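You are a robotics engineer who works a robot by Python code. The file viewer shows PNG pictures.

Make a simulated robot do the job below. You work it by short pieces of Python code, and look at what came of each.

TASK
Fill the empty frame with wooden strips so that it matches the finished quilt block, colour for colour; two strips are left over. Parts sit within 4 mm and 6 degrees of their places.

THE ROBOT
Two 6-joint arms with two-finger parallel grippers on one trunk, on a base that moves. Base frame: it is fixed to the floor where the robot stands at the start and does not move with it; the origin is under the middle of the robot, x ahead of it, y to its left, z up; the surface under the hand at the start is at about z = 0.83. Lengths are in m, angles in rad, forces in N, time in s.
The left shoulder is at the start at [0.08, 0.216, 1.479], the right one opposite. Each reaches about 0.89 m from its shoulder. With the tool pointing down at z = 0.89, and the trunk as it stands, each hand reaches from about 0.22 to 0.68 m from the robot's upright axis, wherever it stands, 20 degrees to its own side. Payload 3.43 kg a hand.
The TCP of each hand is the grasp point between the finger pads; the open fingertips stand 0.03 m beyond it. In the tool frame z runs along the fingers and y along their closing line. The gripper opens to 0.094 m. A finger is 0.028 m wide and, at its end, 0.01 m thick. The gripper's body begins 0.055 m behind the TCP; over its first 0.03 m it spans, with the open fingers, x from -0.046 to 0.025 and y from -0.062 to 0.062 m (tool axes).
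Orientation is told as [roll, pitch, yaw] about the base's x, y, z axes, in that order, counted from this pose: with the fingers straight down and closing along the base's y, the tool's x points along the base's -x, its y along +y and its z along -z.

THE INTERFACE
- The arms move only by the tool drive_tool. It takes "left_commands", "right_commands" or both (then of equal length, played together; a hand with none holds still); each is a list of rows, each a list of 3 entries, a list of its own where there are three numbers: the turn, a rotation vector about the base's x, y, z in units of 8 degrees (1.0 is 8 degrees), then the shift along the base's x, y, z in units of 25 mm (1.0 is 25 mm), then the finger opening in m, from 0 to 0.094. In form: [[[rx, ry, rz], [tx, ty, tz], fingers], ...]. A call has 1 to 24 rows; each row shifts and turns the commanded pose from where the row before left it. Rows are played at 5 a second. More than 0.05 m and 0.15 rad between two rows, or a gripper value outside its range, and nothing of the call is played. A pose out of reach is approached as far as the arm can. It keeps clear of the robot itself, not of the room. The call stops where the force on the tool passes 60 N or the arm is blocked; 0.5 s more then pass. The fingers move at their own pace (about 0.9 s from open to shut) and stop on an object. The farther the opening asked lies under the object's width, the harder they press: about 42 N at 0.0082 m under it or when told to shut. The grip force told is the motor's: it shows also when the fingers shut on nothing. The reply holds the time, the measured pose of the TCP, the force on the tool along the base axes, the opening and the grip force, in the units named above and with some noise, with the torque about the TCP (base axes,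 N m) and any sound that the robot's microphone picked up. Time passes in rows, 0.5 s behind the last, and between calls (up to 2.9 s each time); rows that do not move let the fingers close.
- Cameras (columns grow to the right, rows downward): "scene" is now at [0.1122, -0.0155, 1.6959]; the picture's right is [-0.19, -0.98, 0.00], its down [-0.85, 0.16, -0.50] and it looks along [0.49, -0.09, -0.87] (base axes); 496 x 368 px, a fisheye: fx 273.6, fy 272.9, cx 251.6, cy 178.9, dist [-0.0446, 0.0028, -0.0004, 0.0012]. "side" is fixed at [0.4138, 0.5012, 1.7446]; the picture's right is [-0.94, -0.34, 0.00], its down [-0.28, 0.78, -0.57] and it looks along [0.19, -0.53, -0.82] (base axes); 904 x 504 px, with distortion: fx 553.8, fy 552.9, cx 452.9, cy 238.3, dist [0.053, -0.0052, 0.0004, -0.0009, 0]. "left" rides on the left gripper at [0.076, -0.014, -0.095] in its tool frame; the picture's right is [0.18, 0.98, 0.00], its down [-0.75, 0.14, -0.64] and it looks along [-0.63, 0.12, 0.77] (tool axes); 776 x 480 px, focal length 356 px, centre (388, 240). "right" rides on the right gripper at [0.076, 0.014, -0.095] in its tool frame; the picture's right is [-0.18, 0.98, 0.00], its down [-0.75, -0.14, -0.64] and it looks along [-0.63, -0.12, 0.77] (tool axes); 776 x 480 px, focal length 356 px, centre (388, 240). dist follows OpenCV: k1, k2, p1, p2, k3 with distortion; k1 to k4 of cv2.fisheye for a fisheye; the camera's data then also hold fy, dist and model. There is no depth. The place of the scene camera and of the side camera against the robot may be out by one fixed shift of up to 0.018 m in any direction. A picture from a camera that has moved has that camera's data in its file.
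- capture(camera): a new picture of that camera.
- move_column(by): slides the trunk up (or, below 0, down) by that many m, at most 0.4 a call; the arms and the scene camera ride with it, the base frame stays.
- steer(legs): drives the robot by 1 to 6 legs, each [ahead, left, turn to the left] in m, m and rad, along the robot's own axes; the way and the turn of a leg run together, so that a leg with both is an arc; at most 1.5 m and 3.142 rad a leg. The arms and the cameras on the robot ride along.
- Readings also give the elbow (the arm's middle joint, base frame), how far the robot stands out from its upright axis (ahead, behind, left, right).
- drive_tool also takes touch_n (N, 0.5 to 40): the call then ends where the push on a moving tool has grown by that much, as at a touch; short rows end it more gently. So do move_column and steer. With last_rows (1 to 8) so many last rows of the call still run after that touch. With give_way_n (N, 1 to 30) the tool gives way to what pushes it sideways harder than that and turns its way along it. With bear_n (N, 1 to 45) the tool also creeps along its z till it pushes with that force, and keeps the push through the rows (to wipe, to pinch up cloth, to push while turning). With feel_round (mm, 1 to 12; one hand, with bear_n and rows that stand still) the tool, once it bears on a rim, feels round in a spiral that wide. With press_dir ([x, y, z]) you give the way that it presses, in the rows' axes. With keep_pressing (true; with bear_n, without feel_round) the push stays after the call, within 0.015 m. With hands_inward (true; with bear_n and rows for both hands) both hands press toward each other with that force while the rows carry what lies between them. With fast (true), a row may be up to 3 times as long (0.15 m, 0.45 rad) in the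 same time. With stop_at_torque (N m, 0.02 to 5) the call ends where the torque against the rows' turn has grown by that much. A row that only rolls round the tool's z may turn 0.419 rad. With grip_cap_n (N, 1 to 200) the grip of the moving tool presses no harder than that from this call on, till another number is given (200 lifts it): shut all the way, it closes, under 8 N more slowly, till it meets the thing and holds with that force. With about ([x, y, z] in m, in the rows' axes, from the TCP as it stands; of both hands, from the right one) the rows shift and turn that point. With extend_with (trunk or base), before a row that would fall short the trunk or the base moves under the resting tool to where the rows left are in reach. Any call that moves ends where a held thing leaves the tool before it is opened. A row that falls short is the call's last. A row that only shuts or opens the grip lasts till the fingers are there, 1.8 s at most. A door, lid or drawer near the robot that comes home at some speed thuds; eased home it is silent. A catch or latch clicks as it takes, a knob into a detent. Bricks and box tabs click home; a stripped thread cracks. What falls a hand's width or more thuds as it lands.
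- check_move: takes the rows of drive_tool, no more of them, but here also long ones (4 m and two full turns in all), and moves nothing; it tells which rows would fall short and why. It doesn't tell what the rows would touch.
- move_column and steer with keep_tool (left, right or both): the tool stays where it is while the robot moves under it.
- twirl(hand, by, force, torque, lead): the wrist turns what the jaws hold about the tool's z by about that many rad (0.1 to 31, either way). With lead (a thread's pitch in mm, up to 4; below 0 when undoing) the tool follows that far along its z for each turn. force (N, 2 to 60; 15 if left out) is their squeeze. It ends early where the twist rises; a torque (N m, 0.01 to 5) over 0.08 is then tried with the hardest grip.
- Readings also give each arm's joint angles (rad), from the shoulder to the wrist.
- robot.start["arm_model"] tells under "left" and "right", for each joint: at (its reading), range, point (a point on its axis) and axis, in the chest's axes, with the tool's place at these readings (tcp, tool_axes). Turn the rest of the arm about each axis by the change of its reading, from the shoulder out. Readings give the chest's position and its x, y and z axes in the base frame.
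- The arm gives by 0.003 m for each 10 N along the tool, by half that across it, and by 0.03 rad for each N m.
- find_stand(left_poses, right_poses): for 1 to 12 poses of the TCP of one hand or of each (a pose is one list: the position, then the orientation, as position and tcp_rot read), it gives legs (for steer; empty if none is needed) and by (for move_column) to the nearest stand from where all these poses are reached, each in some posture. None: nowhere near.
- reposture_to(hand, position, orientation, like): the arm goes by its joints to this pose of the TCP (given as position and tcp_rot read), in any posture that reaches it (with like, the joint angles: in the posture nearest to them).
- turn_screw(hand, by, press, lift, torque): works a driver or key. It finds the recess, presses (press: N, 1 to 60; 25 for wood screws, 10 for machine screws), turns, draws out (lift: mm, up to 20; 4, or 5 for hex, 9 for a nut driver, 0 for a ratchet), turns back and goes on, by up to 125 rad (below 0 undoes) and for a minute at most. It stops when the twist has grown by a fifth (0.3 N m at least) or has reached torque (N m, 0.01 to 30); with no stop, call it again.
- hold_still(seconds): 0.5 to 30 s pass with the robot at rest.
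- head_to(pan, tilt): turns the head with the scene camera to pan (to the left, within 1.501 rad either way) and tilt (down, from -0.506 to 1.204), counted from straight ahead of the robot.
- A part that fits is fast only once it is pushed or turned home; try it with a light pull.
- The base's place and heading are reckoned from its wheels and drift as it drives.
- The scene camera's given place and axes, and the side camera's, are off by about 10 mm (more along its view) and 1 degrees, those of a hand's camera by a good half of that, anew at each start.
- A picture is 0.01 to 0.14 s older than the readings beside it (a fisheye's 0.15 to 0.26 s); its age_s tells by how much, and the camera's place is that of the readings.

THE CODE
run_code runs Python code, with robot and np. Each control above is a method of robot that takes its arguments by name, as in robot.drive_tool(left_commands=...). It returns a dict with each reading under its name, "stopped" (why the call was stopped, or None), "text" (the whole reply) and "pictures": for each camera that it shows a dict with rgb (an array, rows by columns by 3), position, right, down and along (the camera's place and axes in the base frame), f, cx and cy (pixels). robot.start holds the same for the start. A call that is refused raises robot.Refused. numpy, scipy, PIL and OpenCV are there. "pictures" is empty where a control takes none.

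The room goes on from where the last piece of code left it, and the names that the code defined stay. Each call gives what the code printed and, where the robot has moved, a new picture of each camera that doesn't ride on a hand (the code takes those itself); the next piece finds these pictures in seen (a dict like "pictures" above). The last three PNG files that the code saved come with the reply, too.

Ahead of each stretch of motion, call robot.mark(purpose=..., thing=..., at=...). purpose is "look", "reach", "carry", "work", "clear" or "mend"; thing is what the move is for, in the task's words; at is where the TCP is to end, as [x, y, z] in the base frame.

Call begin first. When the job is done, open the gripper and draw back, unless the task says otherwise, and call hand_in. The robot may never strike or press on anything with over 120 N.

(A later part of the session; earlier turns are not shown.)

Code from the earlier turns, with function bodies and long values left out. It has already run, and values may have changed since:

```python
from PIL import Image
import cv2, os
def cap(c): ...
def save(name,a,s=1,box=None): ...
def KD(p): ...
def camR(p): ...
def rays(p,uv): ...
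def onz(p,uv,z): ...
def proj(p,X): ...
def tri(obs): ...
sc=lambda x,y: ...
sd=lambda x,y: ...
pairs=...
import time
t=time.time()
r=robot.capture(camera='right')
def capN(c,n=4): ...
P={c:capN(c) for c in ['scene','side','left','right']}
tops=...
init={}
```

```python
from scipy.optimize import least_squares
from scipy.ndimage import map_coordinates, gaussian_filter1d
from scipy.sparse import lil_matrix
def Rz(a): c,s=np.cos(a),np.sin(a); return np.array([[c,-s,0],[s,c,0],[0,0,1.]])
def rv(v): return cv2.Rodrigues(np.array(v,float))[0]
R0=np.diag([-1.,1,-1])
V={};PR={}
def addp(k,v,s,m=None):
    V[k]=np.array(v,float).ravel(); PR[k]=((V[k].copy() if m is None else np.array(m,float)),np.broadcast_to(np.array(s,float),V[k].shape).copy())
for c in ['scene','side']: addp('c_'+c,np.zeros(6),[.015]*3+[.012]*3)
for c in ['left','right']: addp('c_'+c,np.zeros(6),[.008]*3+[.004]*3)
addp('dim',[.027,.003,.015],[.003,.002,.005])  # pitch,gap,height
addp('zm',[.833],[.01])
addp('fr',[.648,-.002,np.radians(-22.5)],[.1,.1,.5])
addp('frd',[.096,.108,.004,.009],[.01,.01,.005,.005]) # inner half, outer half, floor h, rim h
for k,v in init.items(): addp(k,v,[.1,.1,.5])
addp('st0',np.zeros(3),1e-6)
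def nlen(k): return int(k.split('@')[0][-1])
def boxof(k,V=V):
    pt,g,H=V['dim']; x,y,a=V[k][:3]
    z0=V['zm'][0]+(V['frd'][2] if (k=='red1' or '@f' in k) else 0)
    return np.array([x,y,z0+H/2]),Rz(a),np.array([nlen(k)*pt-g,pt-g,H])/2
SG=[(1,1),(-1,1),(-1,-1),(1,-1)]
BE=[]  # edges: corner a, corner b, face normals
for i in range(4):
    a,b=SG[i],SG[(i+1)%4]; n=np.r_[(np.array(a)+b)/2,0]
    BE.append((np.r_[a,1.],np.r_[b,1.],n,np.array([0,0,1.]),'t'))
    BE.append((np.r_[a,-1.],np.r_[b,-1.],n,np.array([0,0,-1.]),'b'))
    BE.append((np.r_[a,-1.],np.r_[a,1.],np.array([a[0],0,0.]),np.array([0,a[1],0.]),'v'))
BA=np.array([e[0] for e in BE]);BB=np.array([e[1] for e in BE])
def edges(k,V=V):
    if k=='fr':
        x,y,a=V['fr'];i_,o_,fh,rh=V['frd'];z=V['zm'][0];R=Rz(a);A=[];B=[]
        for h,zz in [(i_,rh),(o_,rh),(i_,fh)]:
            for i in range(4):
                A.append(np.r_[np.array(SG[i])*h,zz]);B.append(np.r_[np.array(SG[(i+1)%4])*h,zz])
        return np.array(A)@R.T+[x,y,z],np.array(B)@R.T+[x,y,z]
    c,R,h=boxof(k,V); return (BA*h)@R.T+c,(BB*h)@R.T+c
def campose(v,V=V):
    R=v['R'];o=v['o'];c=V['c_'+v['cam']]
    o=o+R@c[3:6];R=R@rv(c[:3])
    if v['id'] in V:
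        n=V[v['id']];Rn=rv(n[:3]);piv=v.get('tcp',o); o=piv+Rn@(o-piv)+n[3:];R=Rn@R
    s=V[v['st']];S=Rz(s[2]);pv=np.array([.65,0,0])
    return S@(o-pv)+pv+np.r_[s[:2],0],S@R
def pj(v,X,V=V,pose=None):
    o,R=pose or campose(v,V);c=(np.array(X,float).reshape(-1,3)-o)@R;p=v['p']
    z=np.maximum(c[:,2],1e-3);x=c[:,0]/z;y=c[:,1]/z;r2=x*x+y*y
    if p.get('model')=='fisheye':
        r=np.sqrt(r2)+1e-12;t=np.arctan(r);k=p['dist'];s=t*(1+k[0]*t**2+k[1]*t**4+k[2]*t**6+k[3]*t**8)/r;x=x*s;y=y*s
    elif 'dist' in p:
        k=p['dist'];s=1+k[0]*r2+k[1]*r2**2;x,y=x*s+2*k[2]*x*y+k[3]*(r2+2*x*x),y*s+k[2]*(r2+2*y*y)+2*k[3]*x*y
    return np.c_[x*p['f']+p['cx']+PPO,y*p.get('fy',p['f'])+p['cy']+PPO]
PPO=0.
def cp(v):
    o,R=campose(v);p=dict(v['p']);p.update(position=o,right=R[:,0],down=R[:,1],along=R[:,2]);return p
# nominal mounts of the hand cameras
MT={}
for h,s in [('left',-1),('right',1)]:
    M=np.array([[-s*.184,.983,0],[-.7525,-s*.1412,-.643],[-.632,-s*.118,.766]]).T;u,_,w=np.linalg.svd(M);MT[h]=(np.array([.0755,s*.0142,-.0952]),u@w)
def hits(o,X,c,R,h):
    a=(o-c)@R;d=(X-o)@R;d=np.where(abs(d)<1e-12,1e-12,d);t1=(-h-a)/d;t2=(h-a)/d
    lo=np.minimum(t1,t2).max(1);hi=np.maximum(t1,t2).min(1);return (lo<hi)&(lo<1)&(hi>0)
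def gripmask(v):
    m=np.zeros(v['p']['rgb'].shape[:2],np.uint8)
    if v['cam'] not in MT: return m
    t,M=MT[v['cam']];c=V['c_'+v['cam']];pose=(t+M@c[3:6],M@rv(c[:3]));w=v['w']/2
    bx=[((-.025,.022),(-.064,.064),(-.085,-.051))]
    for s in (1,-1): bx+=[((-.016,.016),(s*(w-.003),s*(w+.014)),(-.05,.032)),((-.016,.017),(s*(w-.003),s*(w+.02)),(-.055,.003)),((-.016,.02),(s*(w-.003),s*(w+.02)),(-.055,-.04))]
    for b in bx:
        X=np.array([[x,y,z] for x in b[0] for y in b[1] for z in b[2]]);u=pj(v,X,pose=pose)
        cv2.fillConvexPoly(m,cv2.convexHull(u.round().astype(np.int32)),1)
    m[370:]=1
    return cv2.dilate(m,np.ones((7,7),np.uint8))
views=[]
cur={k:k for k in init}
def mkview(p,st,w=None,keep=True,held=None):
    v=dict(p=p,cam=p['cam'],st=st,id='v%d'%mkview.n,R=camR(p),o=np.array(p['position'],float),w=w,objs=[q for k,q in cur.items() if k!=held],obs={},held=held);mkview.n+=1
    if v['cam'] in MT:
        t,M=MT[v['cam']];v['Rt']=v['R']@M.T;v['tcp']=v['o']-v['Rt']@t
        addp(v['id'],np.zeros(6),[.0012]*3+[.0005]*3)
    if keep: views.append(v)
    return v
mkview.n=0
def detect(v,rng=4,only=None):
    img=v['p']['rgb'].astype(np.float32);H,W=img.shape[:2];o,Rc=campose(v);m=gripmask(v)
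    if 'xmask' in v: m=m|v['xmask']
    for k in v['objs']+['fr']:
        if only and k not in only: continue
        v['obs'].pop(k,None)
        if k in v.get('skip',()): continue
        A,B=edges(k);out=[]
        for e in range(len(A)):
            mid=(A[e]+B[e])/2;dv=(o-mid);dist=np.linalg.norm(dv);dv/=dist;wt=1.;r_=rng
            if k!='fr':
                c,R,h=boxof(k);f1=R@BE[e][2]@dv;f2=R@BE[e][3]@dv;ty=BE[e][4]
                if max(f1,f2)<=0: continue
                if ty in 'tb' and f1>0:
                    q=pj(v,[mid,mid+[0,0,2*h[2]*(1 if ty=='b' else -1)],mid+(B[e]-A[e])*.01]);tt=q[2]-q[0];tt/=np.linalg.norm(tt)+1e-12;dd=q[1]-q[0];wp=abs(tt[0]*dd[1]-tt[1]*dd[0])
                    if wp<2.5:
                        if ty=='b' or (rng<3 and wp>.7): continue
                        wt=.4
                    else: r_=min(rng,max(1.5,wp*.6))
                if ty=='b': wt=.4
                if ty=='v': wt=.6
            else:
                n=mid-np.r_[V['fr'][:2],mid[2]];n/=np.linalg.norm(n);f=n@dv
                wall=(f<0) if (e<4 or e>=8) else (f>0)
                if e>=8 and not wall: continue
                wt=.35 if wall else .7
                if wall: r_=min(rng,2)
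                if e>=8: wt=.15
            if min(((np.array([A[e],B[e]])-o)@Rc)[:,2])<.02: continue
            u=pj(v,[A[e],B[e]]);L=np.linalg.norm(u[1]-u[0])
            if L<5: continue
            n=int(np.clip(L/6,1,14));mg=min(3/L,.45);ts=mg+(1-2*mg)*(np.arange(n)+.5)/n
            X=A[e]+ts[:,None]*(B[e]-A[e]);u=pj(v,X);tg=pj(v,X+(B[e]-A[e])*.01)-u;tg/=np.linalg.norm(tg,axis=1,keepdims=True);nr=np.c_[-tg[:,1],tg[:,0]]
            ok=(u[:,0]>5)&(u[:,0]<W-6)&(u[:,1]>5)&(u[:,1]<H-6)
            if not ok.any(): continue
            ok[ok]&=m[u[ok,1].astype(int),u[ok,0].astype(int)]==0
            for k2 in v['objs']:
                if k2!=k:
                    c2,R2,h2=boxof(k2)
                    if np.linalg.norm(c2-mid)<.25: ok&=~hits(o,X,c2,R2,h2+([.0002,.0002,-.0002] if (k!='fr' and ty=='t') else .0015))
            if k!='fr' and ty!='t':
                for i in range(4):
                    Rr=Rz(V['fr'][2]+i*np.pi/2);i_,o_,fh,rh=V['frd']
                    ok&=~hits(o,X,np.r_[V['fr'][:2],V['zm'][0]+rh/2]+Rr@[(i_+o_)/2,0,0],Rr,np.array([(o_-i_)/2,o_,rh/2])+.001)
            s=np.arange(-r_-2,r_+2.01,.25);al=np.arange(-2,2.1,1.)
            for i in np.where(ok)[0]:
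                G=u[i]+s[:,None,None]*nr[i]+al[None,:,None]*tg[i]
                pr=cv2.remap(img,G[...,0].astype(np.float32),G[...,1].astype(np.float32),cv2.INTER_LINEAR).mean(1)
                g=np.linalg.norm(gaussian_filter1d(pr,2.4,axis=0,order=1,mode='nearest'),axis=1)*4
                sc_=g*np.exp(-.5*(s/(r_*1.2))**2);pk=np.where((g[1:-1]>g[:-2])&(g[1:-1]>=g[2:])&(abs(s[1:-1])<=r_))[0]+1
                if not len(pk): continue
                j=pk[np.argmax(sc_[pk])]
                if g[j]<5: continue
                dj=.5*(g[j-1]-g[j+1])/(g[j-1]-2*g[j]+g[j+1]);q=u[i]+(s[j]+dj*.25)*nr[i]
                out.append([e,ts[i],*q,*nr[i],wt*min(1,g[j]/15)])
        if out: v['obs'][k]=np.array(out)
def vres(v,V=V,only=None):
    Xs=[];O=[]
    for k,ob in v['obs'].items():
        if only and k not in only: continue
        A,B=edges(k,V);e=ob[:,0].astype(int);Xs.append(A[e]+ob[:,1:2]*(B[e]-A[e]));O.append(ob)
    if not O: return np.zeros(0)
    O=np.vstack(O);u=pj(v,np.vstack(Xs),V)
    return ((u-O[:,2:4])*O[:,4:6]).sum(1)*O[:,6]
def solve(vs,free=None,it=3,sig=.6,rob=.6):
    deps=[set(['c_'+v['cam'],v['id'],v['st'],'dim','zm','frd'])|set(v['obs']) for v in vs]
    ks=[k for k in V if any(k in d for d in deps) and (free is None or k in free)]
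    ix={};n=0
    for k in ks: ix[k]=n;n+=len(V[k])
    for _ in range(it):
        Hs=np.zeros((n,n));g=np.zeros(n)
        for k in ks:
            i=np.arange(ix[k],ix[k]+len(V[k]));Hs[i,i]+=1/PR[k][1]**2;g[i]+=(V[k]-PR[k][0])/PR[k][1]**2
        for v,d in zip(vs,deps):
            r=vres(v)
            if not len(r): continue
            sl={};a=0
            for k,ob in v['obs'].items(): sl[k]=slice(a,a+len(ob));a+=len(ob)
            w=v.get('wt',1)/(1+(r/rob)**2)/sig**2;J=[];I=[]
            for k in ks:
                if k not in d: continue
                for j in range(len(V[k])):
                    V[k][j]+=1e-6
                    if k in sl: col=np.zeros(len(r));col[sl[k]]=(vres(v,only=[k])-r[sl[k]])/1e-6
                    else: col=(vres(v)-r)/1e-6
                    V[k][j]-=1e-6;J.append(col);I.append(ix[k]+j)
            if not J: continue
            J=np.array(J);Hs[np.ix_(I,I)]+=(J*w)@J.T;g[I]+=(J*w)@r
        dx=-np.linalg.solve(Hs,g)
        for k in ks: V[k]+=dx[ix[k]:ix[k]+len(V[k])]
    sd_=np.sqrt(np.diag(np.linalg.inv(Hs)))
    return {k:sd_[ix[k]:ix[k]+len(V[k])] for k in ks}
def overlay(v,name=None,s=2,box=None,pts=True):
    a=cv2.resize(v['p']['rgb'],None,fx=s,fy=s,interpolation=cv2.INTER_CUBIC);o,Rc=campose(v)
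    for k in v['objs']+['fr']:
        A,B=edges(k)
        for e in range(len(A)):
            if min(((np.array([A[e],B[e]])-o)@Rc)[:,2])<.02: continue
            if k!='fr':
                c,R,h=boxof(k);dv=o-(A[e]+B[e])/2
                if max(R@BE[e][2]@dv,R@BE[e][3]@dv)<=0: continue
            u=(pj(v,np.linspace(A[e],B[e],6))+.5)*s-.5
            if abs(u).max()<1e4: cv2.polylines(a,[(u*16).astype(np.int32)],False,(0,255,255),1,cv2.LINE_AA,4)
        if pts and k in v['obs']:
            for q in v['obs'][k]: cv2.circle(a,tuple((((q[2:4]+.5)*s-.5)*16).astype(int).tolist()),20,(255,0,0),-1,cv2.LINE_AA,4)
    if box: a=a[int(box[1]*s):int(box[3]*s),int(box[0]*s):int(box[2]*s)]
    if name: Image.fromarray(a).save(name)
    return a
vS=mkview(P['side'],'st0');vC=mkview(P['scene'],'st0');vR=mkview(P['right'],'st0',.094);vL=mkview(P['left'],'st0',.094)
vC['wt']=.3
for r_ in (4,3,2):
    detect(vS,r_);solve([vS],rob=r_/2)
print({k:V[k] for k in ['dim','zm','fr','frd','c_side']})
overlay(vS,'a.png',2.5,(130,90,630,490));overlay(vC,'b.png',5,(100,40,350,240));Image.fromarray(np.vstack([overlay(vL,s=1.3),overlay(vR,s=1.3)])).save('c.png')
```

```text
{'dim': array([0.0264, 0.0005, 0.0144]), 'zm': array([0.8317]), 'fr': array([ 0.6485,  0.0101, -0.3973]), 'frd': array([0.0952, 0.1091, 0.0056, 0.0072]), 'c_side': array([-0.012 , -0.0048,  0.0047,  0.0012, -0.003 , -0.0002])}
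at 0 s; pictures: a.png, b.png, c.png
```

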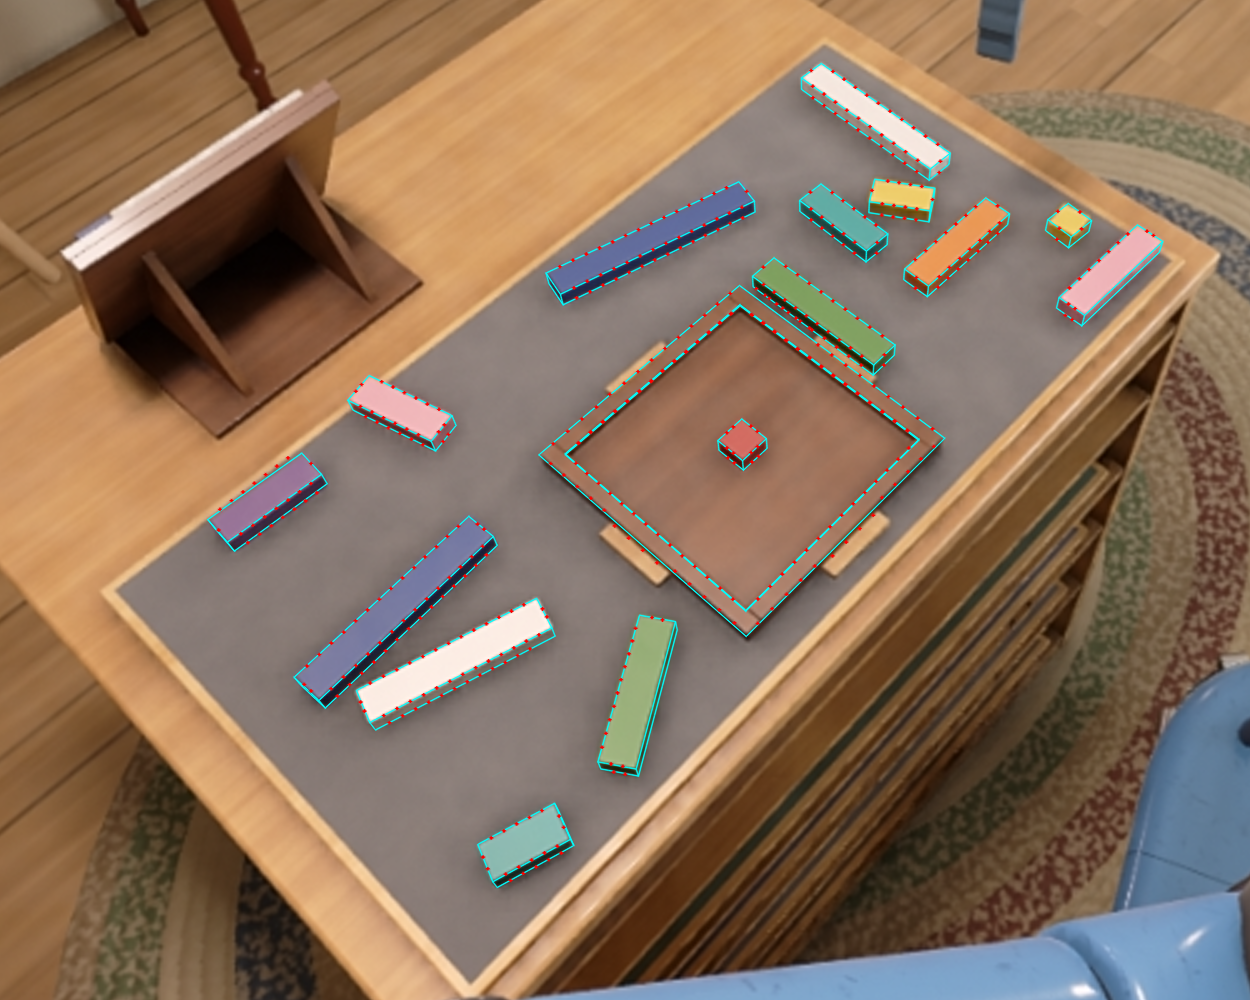

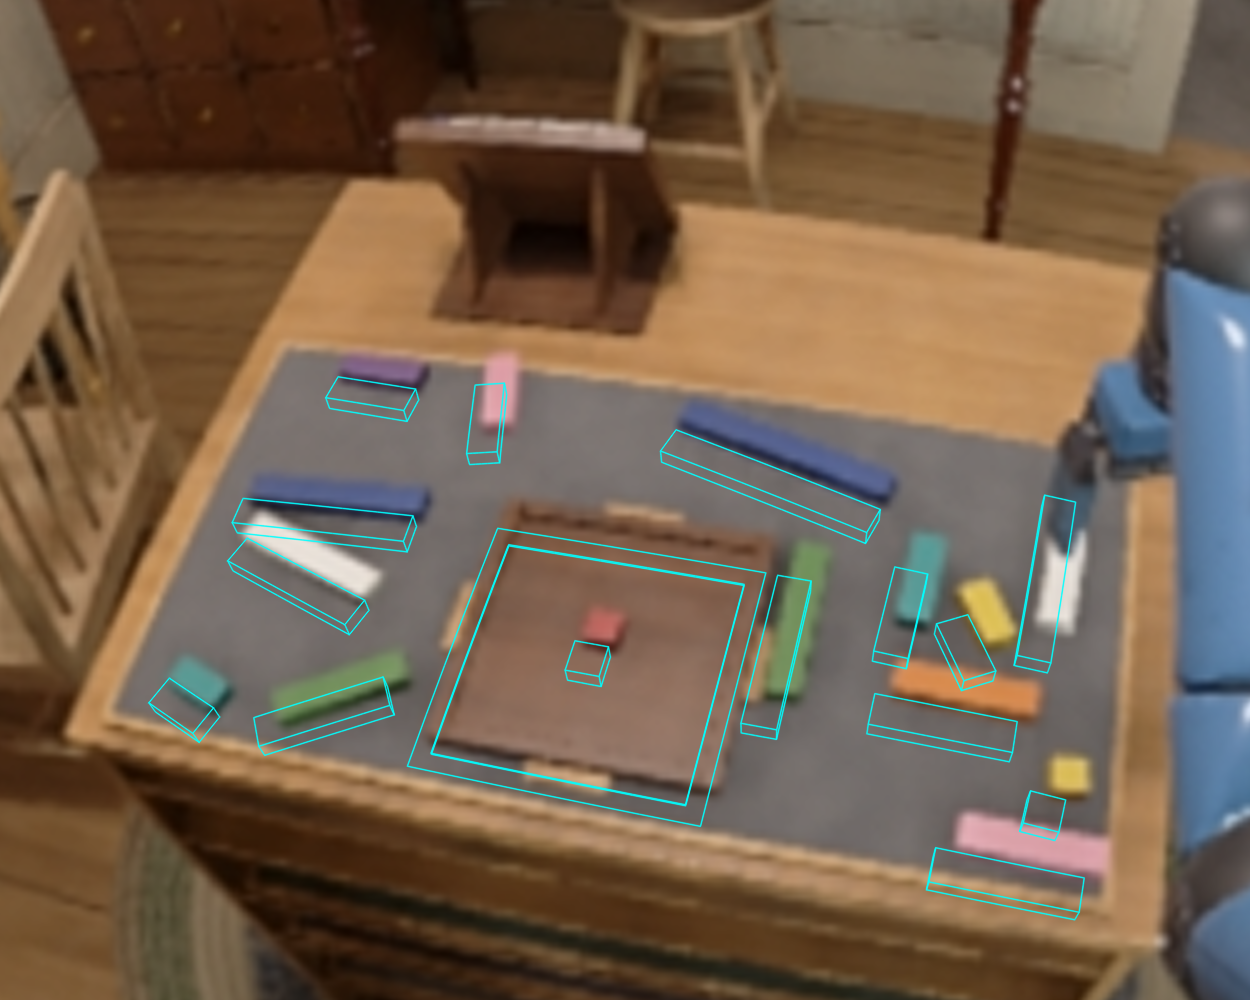

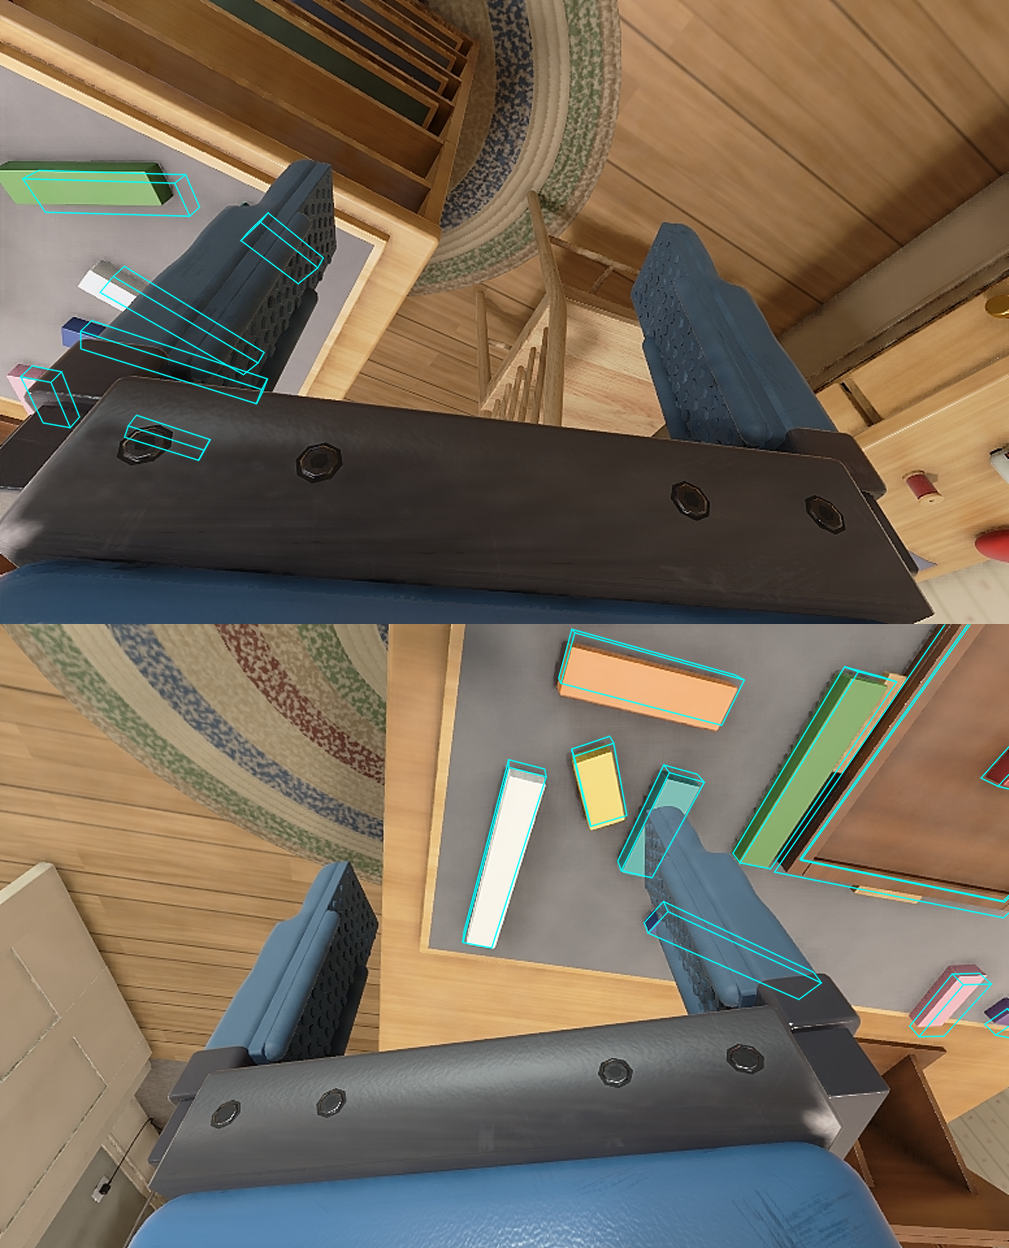

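```python
def coarse(v,Rg=12,sh0=(0,0),only=None,verbose=False):
    img=cv2.GaussianBlur(v['p']['rgb'].astype(np.float32),(0,0),1.2);H,W=img.shape[:2];o,Rc=campose(v);m=gripmask(v)
    if 'xmask' in v: m=m|v['xmask']
    gx=cv2.Sobel(img,cv2.CV_32F,1,0)/8;gy=cv2.Sobel(img,cv2.CV_32F,0,1)/8;v['obs']={}
    for k in v['objs']+['fr']:
        if (only and k not in only) or k in v.get('skip',()): continue
        A,B=edges(k);O=[]
        for e in range(len(A) if k!='fr' else 8):
            if min(((np.array([A[e],B[e]])-o)@Rc)[:,2])<.02: continue
            if k!='fr':
                c,R,h=boxof(k);dv=o-(A[e]+B[e])/2
                if max(R@BE[e][2]@dv,R@BE[e][3]@dv)<=0: continue
            u=pj(v,[A[e],B[e]]);L=np.linalg.norm(u[1]-u[0])
            if L<4: continue
            n=int(np.clip(L/4,2,8));ts=(np.arange(n)+.5)/n;U=pj(v,A[e]+ts[:,None]*(B[e]-A[e]))+sh0;tg=(u[1]-u[0])/L
            for t,q in zip(ts,U):
                if 2<q[0]<W-3 and 2<q[1]<H-3 and not m[int(q[1]),int(q[0])]: O.append([e,t,*q,-tg[1],tg[0],.5])
        if len(O)<8: continue
        O=np.array(O);d=np.arange(-Rg,Rg+1)
        xi=np.clip(O[:,2].round().astype(int)[:,None,None]+d[None,None,:],0,W-1);yi=np.clip(O[:,3].round().astype(int)[:,None,None]+d[None,:,None],0,H-1)
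        S=np.sqrt(np.minimum(np.linalg.norm(gx[yi,xi]*O[:,4,None,None,None]+gy[yi,xi]*O[:,5,None,None,None],axis=-1),30)).mean(0)
        j,i=np.unravel_index(S.argmax(),S.shape);O[:,2]+=d[i];O[:,3]+=d[j];v['obs'][k]=O
        if verbose: print(v['cam'],k,d[i]+sh0[0],d[j]+sh0[1],round(S.max(),1))
vC['skip']={'white6'}
coarse(vC,4,(3,-7),verbose=True);coarse(vR,7,(0,2),verbose=True);coarse(vL,6,(-17,-7),only=['green4','white5'],verbose=True)
solve(views,rob=3)
for r_ in (4,3,2,2):
    for v in views: detect(v,r_ if v['cam'] in MT else 2)
    S=solve(views,rob=r_/3)
for k in V: print(k,V[k],S[k])
overlay(vR,'a.png',2.5,(280,0,776,400));overlay(vC,'b.png',5,(100,40,350,240));overlay(vL,'c.png',3,(0,60,350,340))
```

```text
scene yellow2 4 -8 5.2
scene teal3 4 -7 4.2
scene orange4 5 -8 5.0
scene yellow1 5 -8 5.3
scene pink4 6 -8 5.4
scene green5 4 -6 3.5
scene blue7 4 -7 3.9
scene pink3 3 -7 4.9
scene purple3 2 -5 4.0
scene blue6 4 -5 3.9
scene white5 3 -6 5.5
scene green4 3 -5 3.6
scene teal2 4 -5 4.0
scene red1 3 -8 3.7
scene fr 5 -4 3.2
right white6 0 6 5.1
right yellow2 -1 5 5.0
right teal3 -1 3 3.9
right orange4 -5 7 4.6
right green5 -6 5 4.5
right pink3 -4 -5 3.5
right red1 3 -1 3.8
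right fr -4 -4 4.5
left white5 -17 -5 4.6
left green4 -21 -8 4.2
c_scene [-0.0117 -0.0084 -0.004  -0.0031  0.0044  0.0122] [0.0076 0.008  0.0051 0.0083 0.0076 0.0061]
c_side [-0.0122 -0.0184 -0.0115  0.0132 -0.0123  0.0115] [0.0036 0.0043 0.0044 0.0051 0.0048 0.0055]
c_left [-0.0069  0.001  -0.002   0.003   0.0029  0.0033] [0.0068 0.0056 0.0057 0.0036 0.0032 0.0032]
c_right [-0.0268  0.0023  0.0023 -0.0026 -0.0012 -0.0033] [0.0035 0.0039 0.0042 0.0037 0.0032 0.0031]
dim [0.0264 0.0013 0.0151] [0.0002 0.0002 0.0004]
zm [0.8366] [0.0038]
fr [ 0.6517  0.0032 -0.3736] [0.0034 0.003  0.0059]
frd [0.0939 0.1079 0.0096 0.0062] [0.0007 0.0008 0.0008 0.0006]
white6 [ 0.6713 -0.3482 -0.4218] [0.0038 0.0041 0.006 ]
yellow2 [ 0.6179 -0.2684  0.1549] [0.0035 0.0037 0.0111]
teal3 [ 0.6559 -0.2281 -0.4247] [0.0036 0.0036 0.013 ]
orange4 [ 0.5584 -0.2385  1.1777] [0.0033 0.0035 0.0057]
yellow1 [ 0.4789 -0.2913  1.2663] [0.0036 0.0038 0.2742]
pink4 [ 0.4335 -0.2531  1.169 ] [0.0033 0.0037 0.0191]
green5 [ 0.64   -0.1326 -0.3756] [0.0034 0.0033 0.0071]
blue7 [ 0.7972 -0.1529  0.9313] [0.0041 0.0036 0.0076]
pink3 [ 0.9064  0.0674 -0.1187] [0.0046 0.0035 0.0183]
purple3 [0.9569 0.1685 1.1278] [0.005  0.0037 0.0216]
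blue6 [0.825  0.2098 1.2458] [0.0043 0.0034 0.0071]
white5 [0.7676 0.2305 0.8929] [0.0041 0.0033 0.0082]
green4 [ 0.6428  0.2066 -1.396 ] [0.0035 0.0031 0.007 ]
teal2 [0.6672 0.322  0.8699] [0.0039 0.0034 0.0246]
red1 [ 0.6496  0.0075 -0.3389] [0.0034 0.0031 0.0677]
st0 [-0. -0. -0.] [0. 0. 0.]
v2 [-0.     -0.0006  0.     -0.0001 -0.      0.    ] [0.0012 0.0012 0.0012 0.0005 0.0005 0.0005]
v3 [-0.     -0.0001  0.      0.0001  0.0001 -0.    ] [0.0012 0.0012 0.0012 0.0005 0.0005 0.0005]
at 0 s; pictures: a.png, b.png, c.png
```

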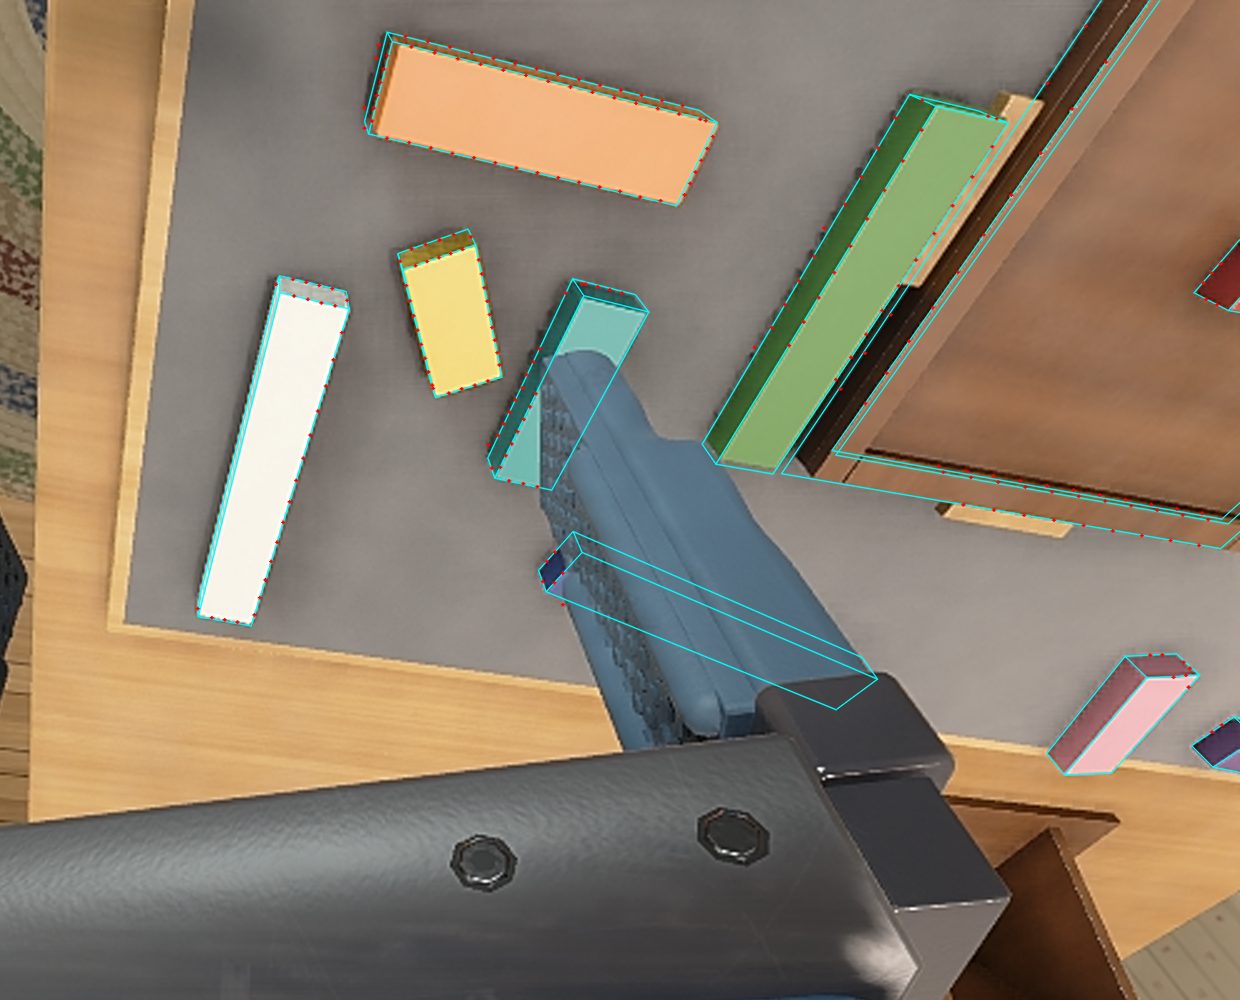

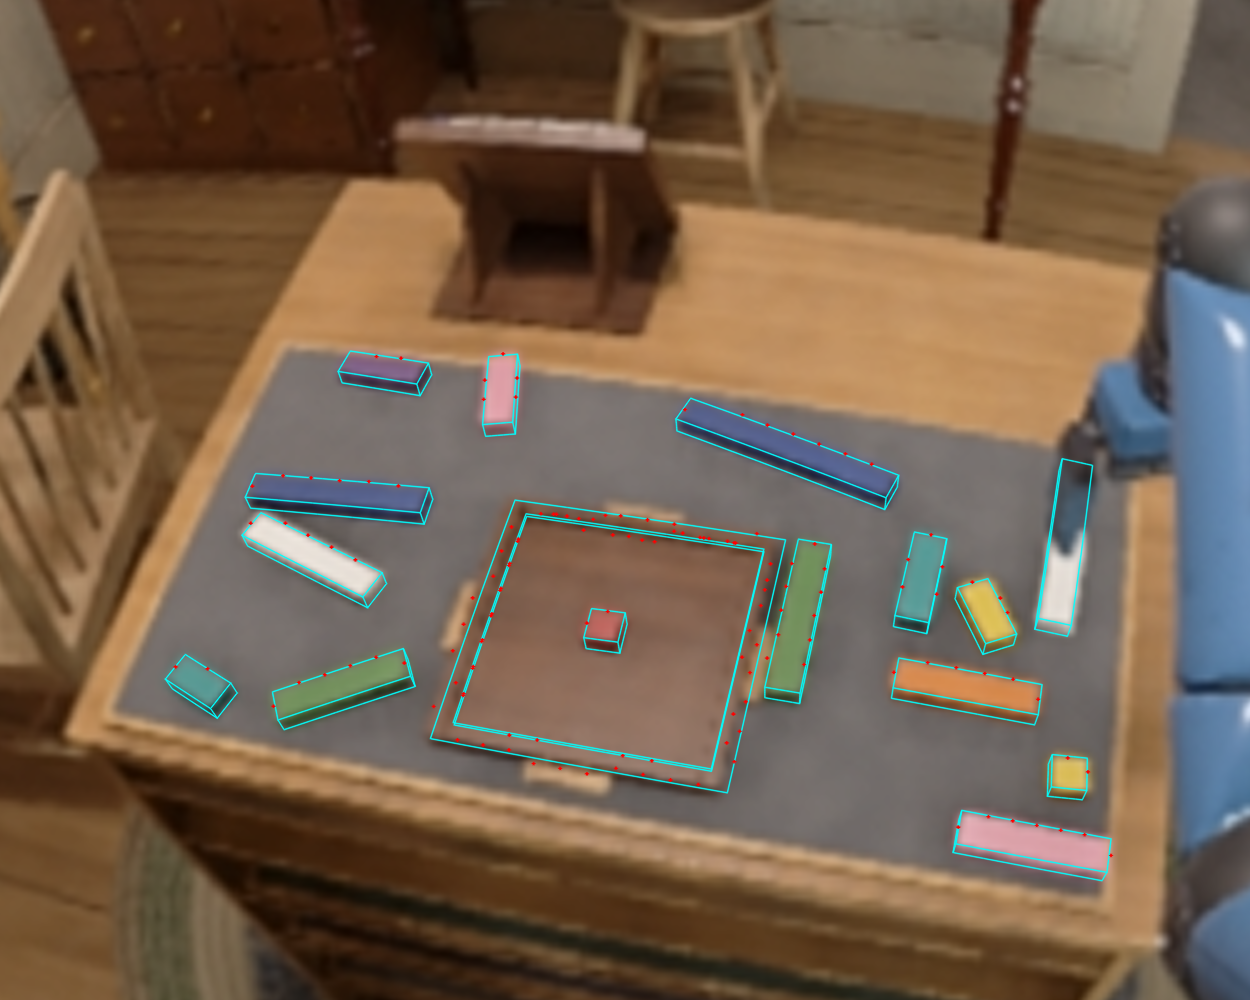

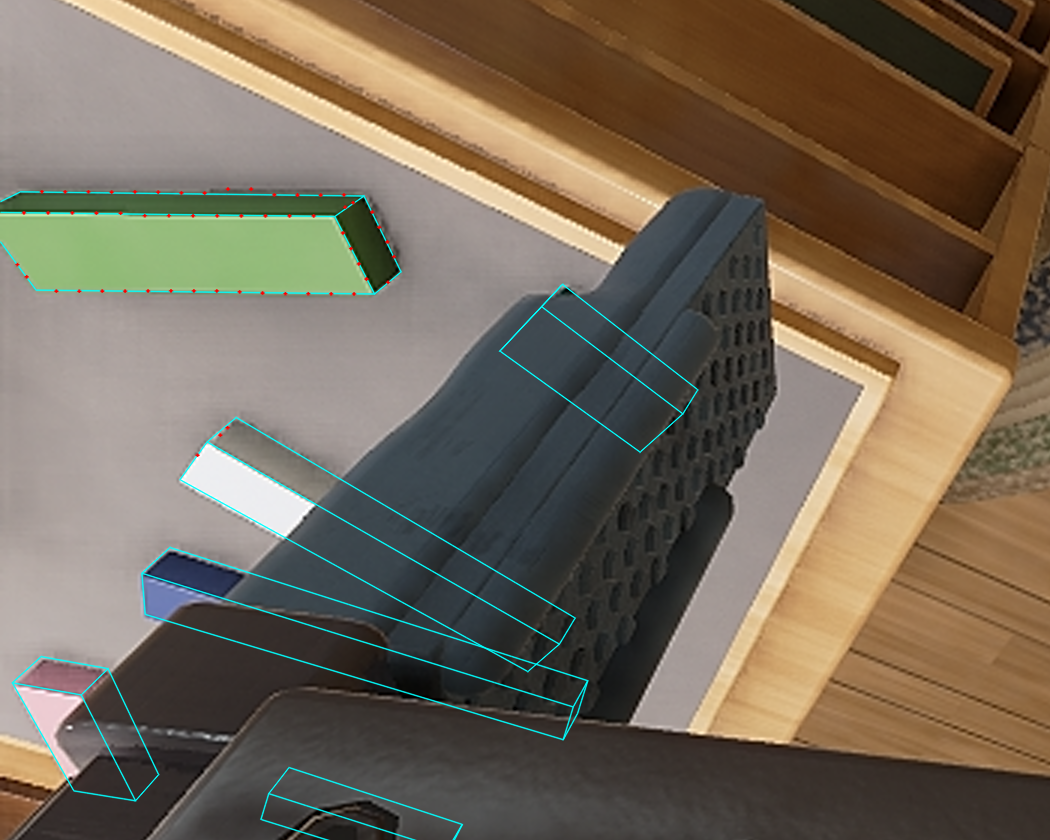

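```python
rr=lambda x,y:np.array([(x+.5)/2.5-.5+280,(y+.5)/2.5-.5]); s6=lambda x,y:np.array([(x+.5)/6-.5+335,(y+.5)/6-.5+185])
print(tri([(cp(vR),rr(817,478)),(cp(vS),s6(541,118))]));print(tri([(cp(vR),rr(866,457)),(cp(vS),s6(547,165))]));print(onz(cp(vR),[rr(798,458)],V['zm'][0]))
V['fr'][:]=[.6496,.0075,-.385];V['frd'][:]=[.093,.106,.007,.013]
for r_ in (4,3,2,2):
    for v in views: detect(v,r_ if v['cam'] in MT else 2)
    S=solve(views,rob=r_/3)
for k in list(V)[:8]+['red1']: print(k,V[k],S[k])
overlay(vR,'a.png',2.5,(280,0,776,400))
TH=V['fr'][2];F0=np.r_[V['fr'][:2],0]
toT=lambda X:(np.array(X)-F0)@Rz(TH)
for k,(a,b) in pairs.items():
    X,e=tri([(cp(vC),sc(*a)),(cp(vS),sd(*b))]);print(k,X,toT(X),e)
s17=lambda x,y:np.array([(x+.5)/1.7-.5,(y+.5)/1.7-.5]);c25=lambda x,y:np.array([(x+.5)/2.5-.5,(y+.5)/2.5-.5])
print('table far',toT(onz(cp(vS),[s17(143,450),s17(677,96),s17(1049,326)],.83)))
print('cable foot',tri([(cp(vC),c25(707,762)),(cp(vS),s17(1073,650))]))
for z in (.2,.25,.3): print(z,onz(cp(vS),[s17(982,760),s17(995,690),s17(1020,630),s17(1090,601),s17(1200,650)],z)[:,:2].tolist(),onz(cp(vC),[c25(500,790),c25(560,748),c25(640,730),c25(720,728),c25(765,765)],z)[:,:2])
e6=lambda x,y:np.array([(x+.5)/6-.5+140,(y+.5)/6-.5+105])
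print('easel foot',toT(onz(cp(vS),[e6(196,735),e6(466,958),e6(955,588),e6(720,385)],.835)))
print('easel top',toT(onz(cp(vS),[e6(132,558),e6(757,150)],1.025)),toT(onz(cp(vS),[e6(88,513),e6(725,103)],1.03)))
print('robot',toT([0,0,0]),np.degrees(TH))
for k in init: print(k,toT(np.r_[V[k][:2],0])[:2],round(np.degrees(V[k][2]-TH),1))
```

```text
(array([ 0.7094, -0.1281,  0.854 ]), [array([-0. ,  0.1]), array([0., 0.])])
(array([ 0.701 , -0.1112,  0.8541]), [array([ 0.3, -1. ]), array([-0.3, -0.4])])
[[ 0.7109 -0.1276  0.8366]]
c_scene [-0.0137 -0.0085 -0.0037 -0.0033  0.0031  0.012 ] [0.0076 0.008  0.0052 0.0082 0.0076 0.006 ]
c_side [-0.0109 -0.0159 -0.0118  0.0108 -0.0101  0.0122] [0.0035 0.0043 0.0045 0.0051 0.0049 0.0055]
c_left [-0.0072  0.002  -0.0007  0.0029  0.0026  0.0035] [0.0069 0.0058 0.0058 0.0036 0.0032 0.0032]
c_right [-0.0247  0.0033  0.0015 -0.0027 -0.001  -0.0038] [0.0034 0.0038 0.0042 0.0037 0.0032 0.0031]
dim [0.0263 0.0012 0.0149] [0.0002 0.0002 0.0004]
zm [0.8364] [0.0038]
fr [ 0.6486  0.0089 -0.3745] [0.0034 0.003  0.0059]
frd [0.093  0.1066 0.0101 0.0158] [0.0007 0.0008 0.0008 0.0006]
red1 [ 0.6489  0.0082 -0.3628] [0.0034 0.0031 0.0655]
red [0.6487 0.0078 0.8625] [ 0.0005 -0.001   0.8625] [array([ 0., -0.]), array([0., 0.])]
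frFL [0.7853 0.0661 0.8477] [0.1063 0.1033 0.8477] [array([ 0. , -0.1]), array([0.2, 0.3])]
frFR [ 0.7094 -0.1296  0.8479] [ 0.1072 -0.1067  0.8479] [array([ 0. , -0.1]), array([0.1, 0.2])]
frNR [ 0.5122 -0.053   0.8494] [-0.1043 -0.1076  0.8494] [array([ 0., -0.]), array([0., 0.])]
frNL [0.5881 0.1419 0.8484] [-0.105   0.1016  0.8484] [array([ 0.1, -0.3]), array([0.4, 0.6])]
easelTL [1.067  0.1221 1.0202] [0.3479 0.2584 1.0202] [array([-0. ,  0.1]), array([-0.2, -0.3])]
easelTR [ 0.9964 -0.0757  1.0201] [0.3546 0.0485 1.0201] [array([-0. ,  0.1]), array([-0.1, -0.1])]
easelbaseNL [1.0346 0.1267 0.8247] [0.3161 0.2508 0.8247] [array([ 0. , -0.1]), array([0.1, 0.1])]
easelbaseNR [ 0.9647 -0.0575  0.827 ] [0.3184 0.0538 0.827 ] [array([-0.1,  0.4]), array([-0.4, -0.8])]
matFL [1.0277 0.2682 0.8327] [0.2579 0.3799 0.8327] [array([ 0., -0.]), array([0.1, 0.1])]
matNL [0.6596 0.4103 0.8323] [-0.1366  0.3776  0.8323] [array([ 0.1, -0.2]), array([0.3, 0.5])]
tableNR [ 0.3547 -0.3357  0.8049] [-0.1475 -0.4283  0.8049] [array([-0.3,  0.7]), array([-0.7, -1. ])]
table far [[ 0.4952  0.4168  0.83  ]
 [ 0.495  -0.4102  0.83  ]
 [-0.1553 -0.4094  0.83  ]]
cable foot (array([ 0.1511, -0.1715,  0.2597]), [array([ 0., -0.]), array([0.1, 0.1])])
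0.2 [[0.24030164575823676, 0.027479970653928765], [0.24601857789333978, -0.08634154076744294], [0.22985925743842214, -0.20046421307575868], [0.129908381992336, -0.29424266686821365], [-0.052453104882867474, -0.2736084191412683]] [[ 0.1627  0.2676]
 [ 0.2401  0.1237]
 [ 0.2517 -0.0517]
 [ 0.2213 -0.2207]
 [ 0.1164 -0.2988]]
0.25 [[0.24577193451203155, 0.04227449767752017], [0.2513032846295038, -0.06785216041339726], [0.23566852511438682, -0.17827020316098174], [0.13896223692085102, -0.2690044377369375], [-0.03747946432935745, -0.24904001523005181]] [[ 0.1612  0.2582]
 [ 0.2359  0.1191]
 [ 0.2471 -0.0504]
 [ 0.2178 -0.2137]
 [ 0.1164 -0.2892]]
0.3 [[0.25124222326582635, 0.05706902470111158], [0.25658799136566773, -0.049362780059351574], [0.2414777927903515, -0.1560761932462047], [0.14801609184936604, -0.24376620860566156], [-0.022505823775847422, -0.2244716113188352]] [[ 0.1596  0.2487]
 [ 0.2318  0.1145]
 [ 0.2426 -0.049 ]
 [ 0.2142 -0.2067]
 [ 0.1164 -0.2796]]
easel foot [[0.4462 0.2608 0.835 ]
 [0.3083 0.2522 0.835 ]
 [0.3111 0.0556 0.835 ]
 [0.4443 0.0534 0.835 ]]
easel top [[0.3331 0.2593 1.025 ]
 [0.3344 0.053  1.025 ]] [[0.3503 0.2594 1.03  ]
 [0.3519 0.0496 1.03  ]]
robot [-0.6004 -0.2456  0.    ] -21.458500591046327
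white6 [ 0.1508 -0.324 ] -2.7
yellow2 [ 0.0722 -0.2693] 30.4
teal3 [ 0.0929 -0.2179] -2.4
orange4 [ 0.0058 -0.2634] 89.0
yellow1 [-0.0489 -0.3414] 86.9
pink4 [-0.105  -0.3222] 88.4
green5 [ 0.0424 -0.1345] -0.1
blue7 [ 0.1964 -0.0963] 74.8
pink3 [0.2173 0.1488] 14.4
purple3 [0.2273 0.2613] 86.3
blue6 [0.0898 0.2514] 92.9
white5 [0.0289 0.2499] 72.6
green4 [-0.0783  0.1823] -58.6
teal2 [-0.0977  0.2984] 71.3
red1 [ 0.0005 -0.0005] 0.7
at 0 s; pictures: a.png
```

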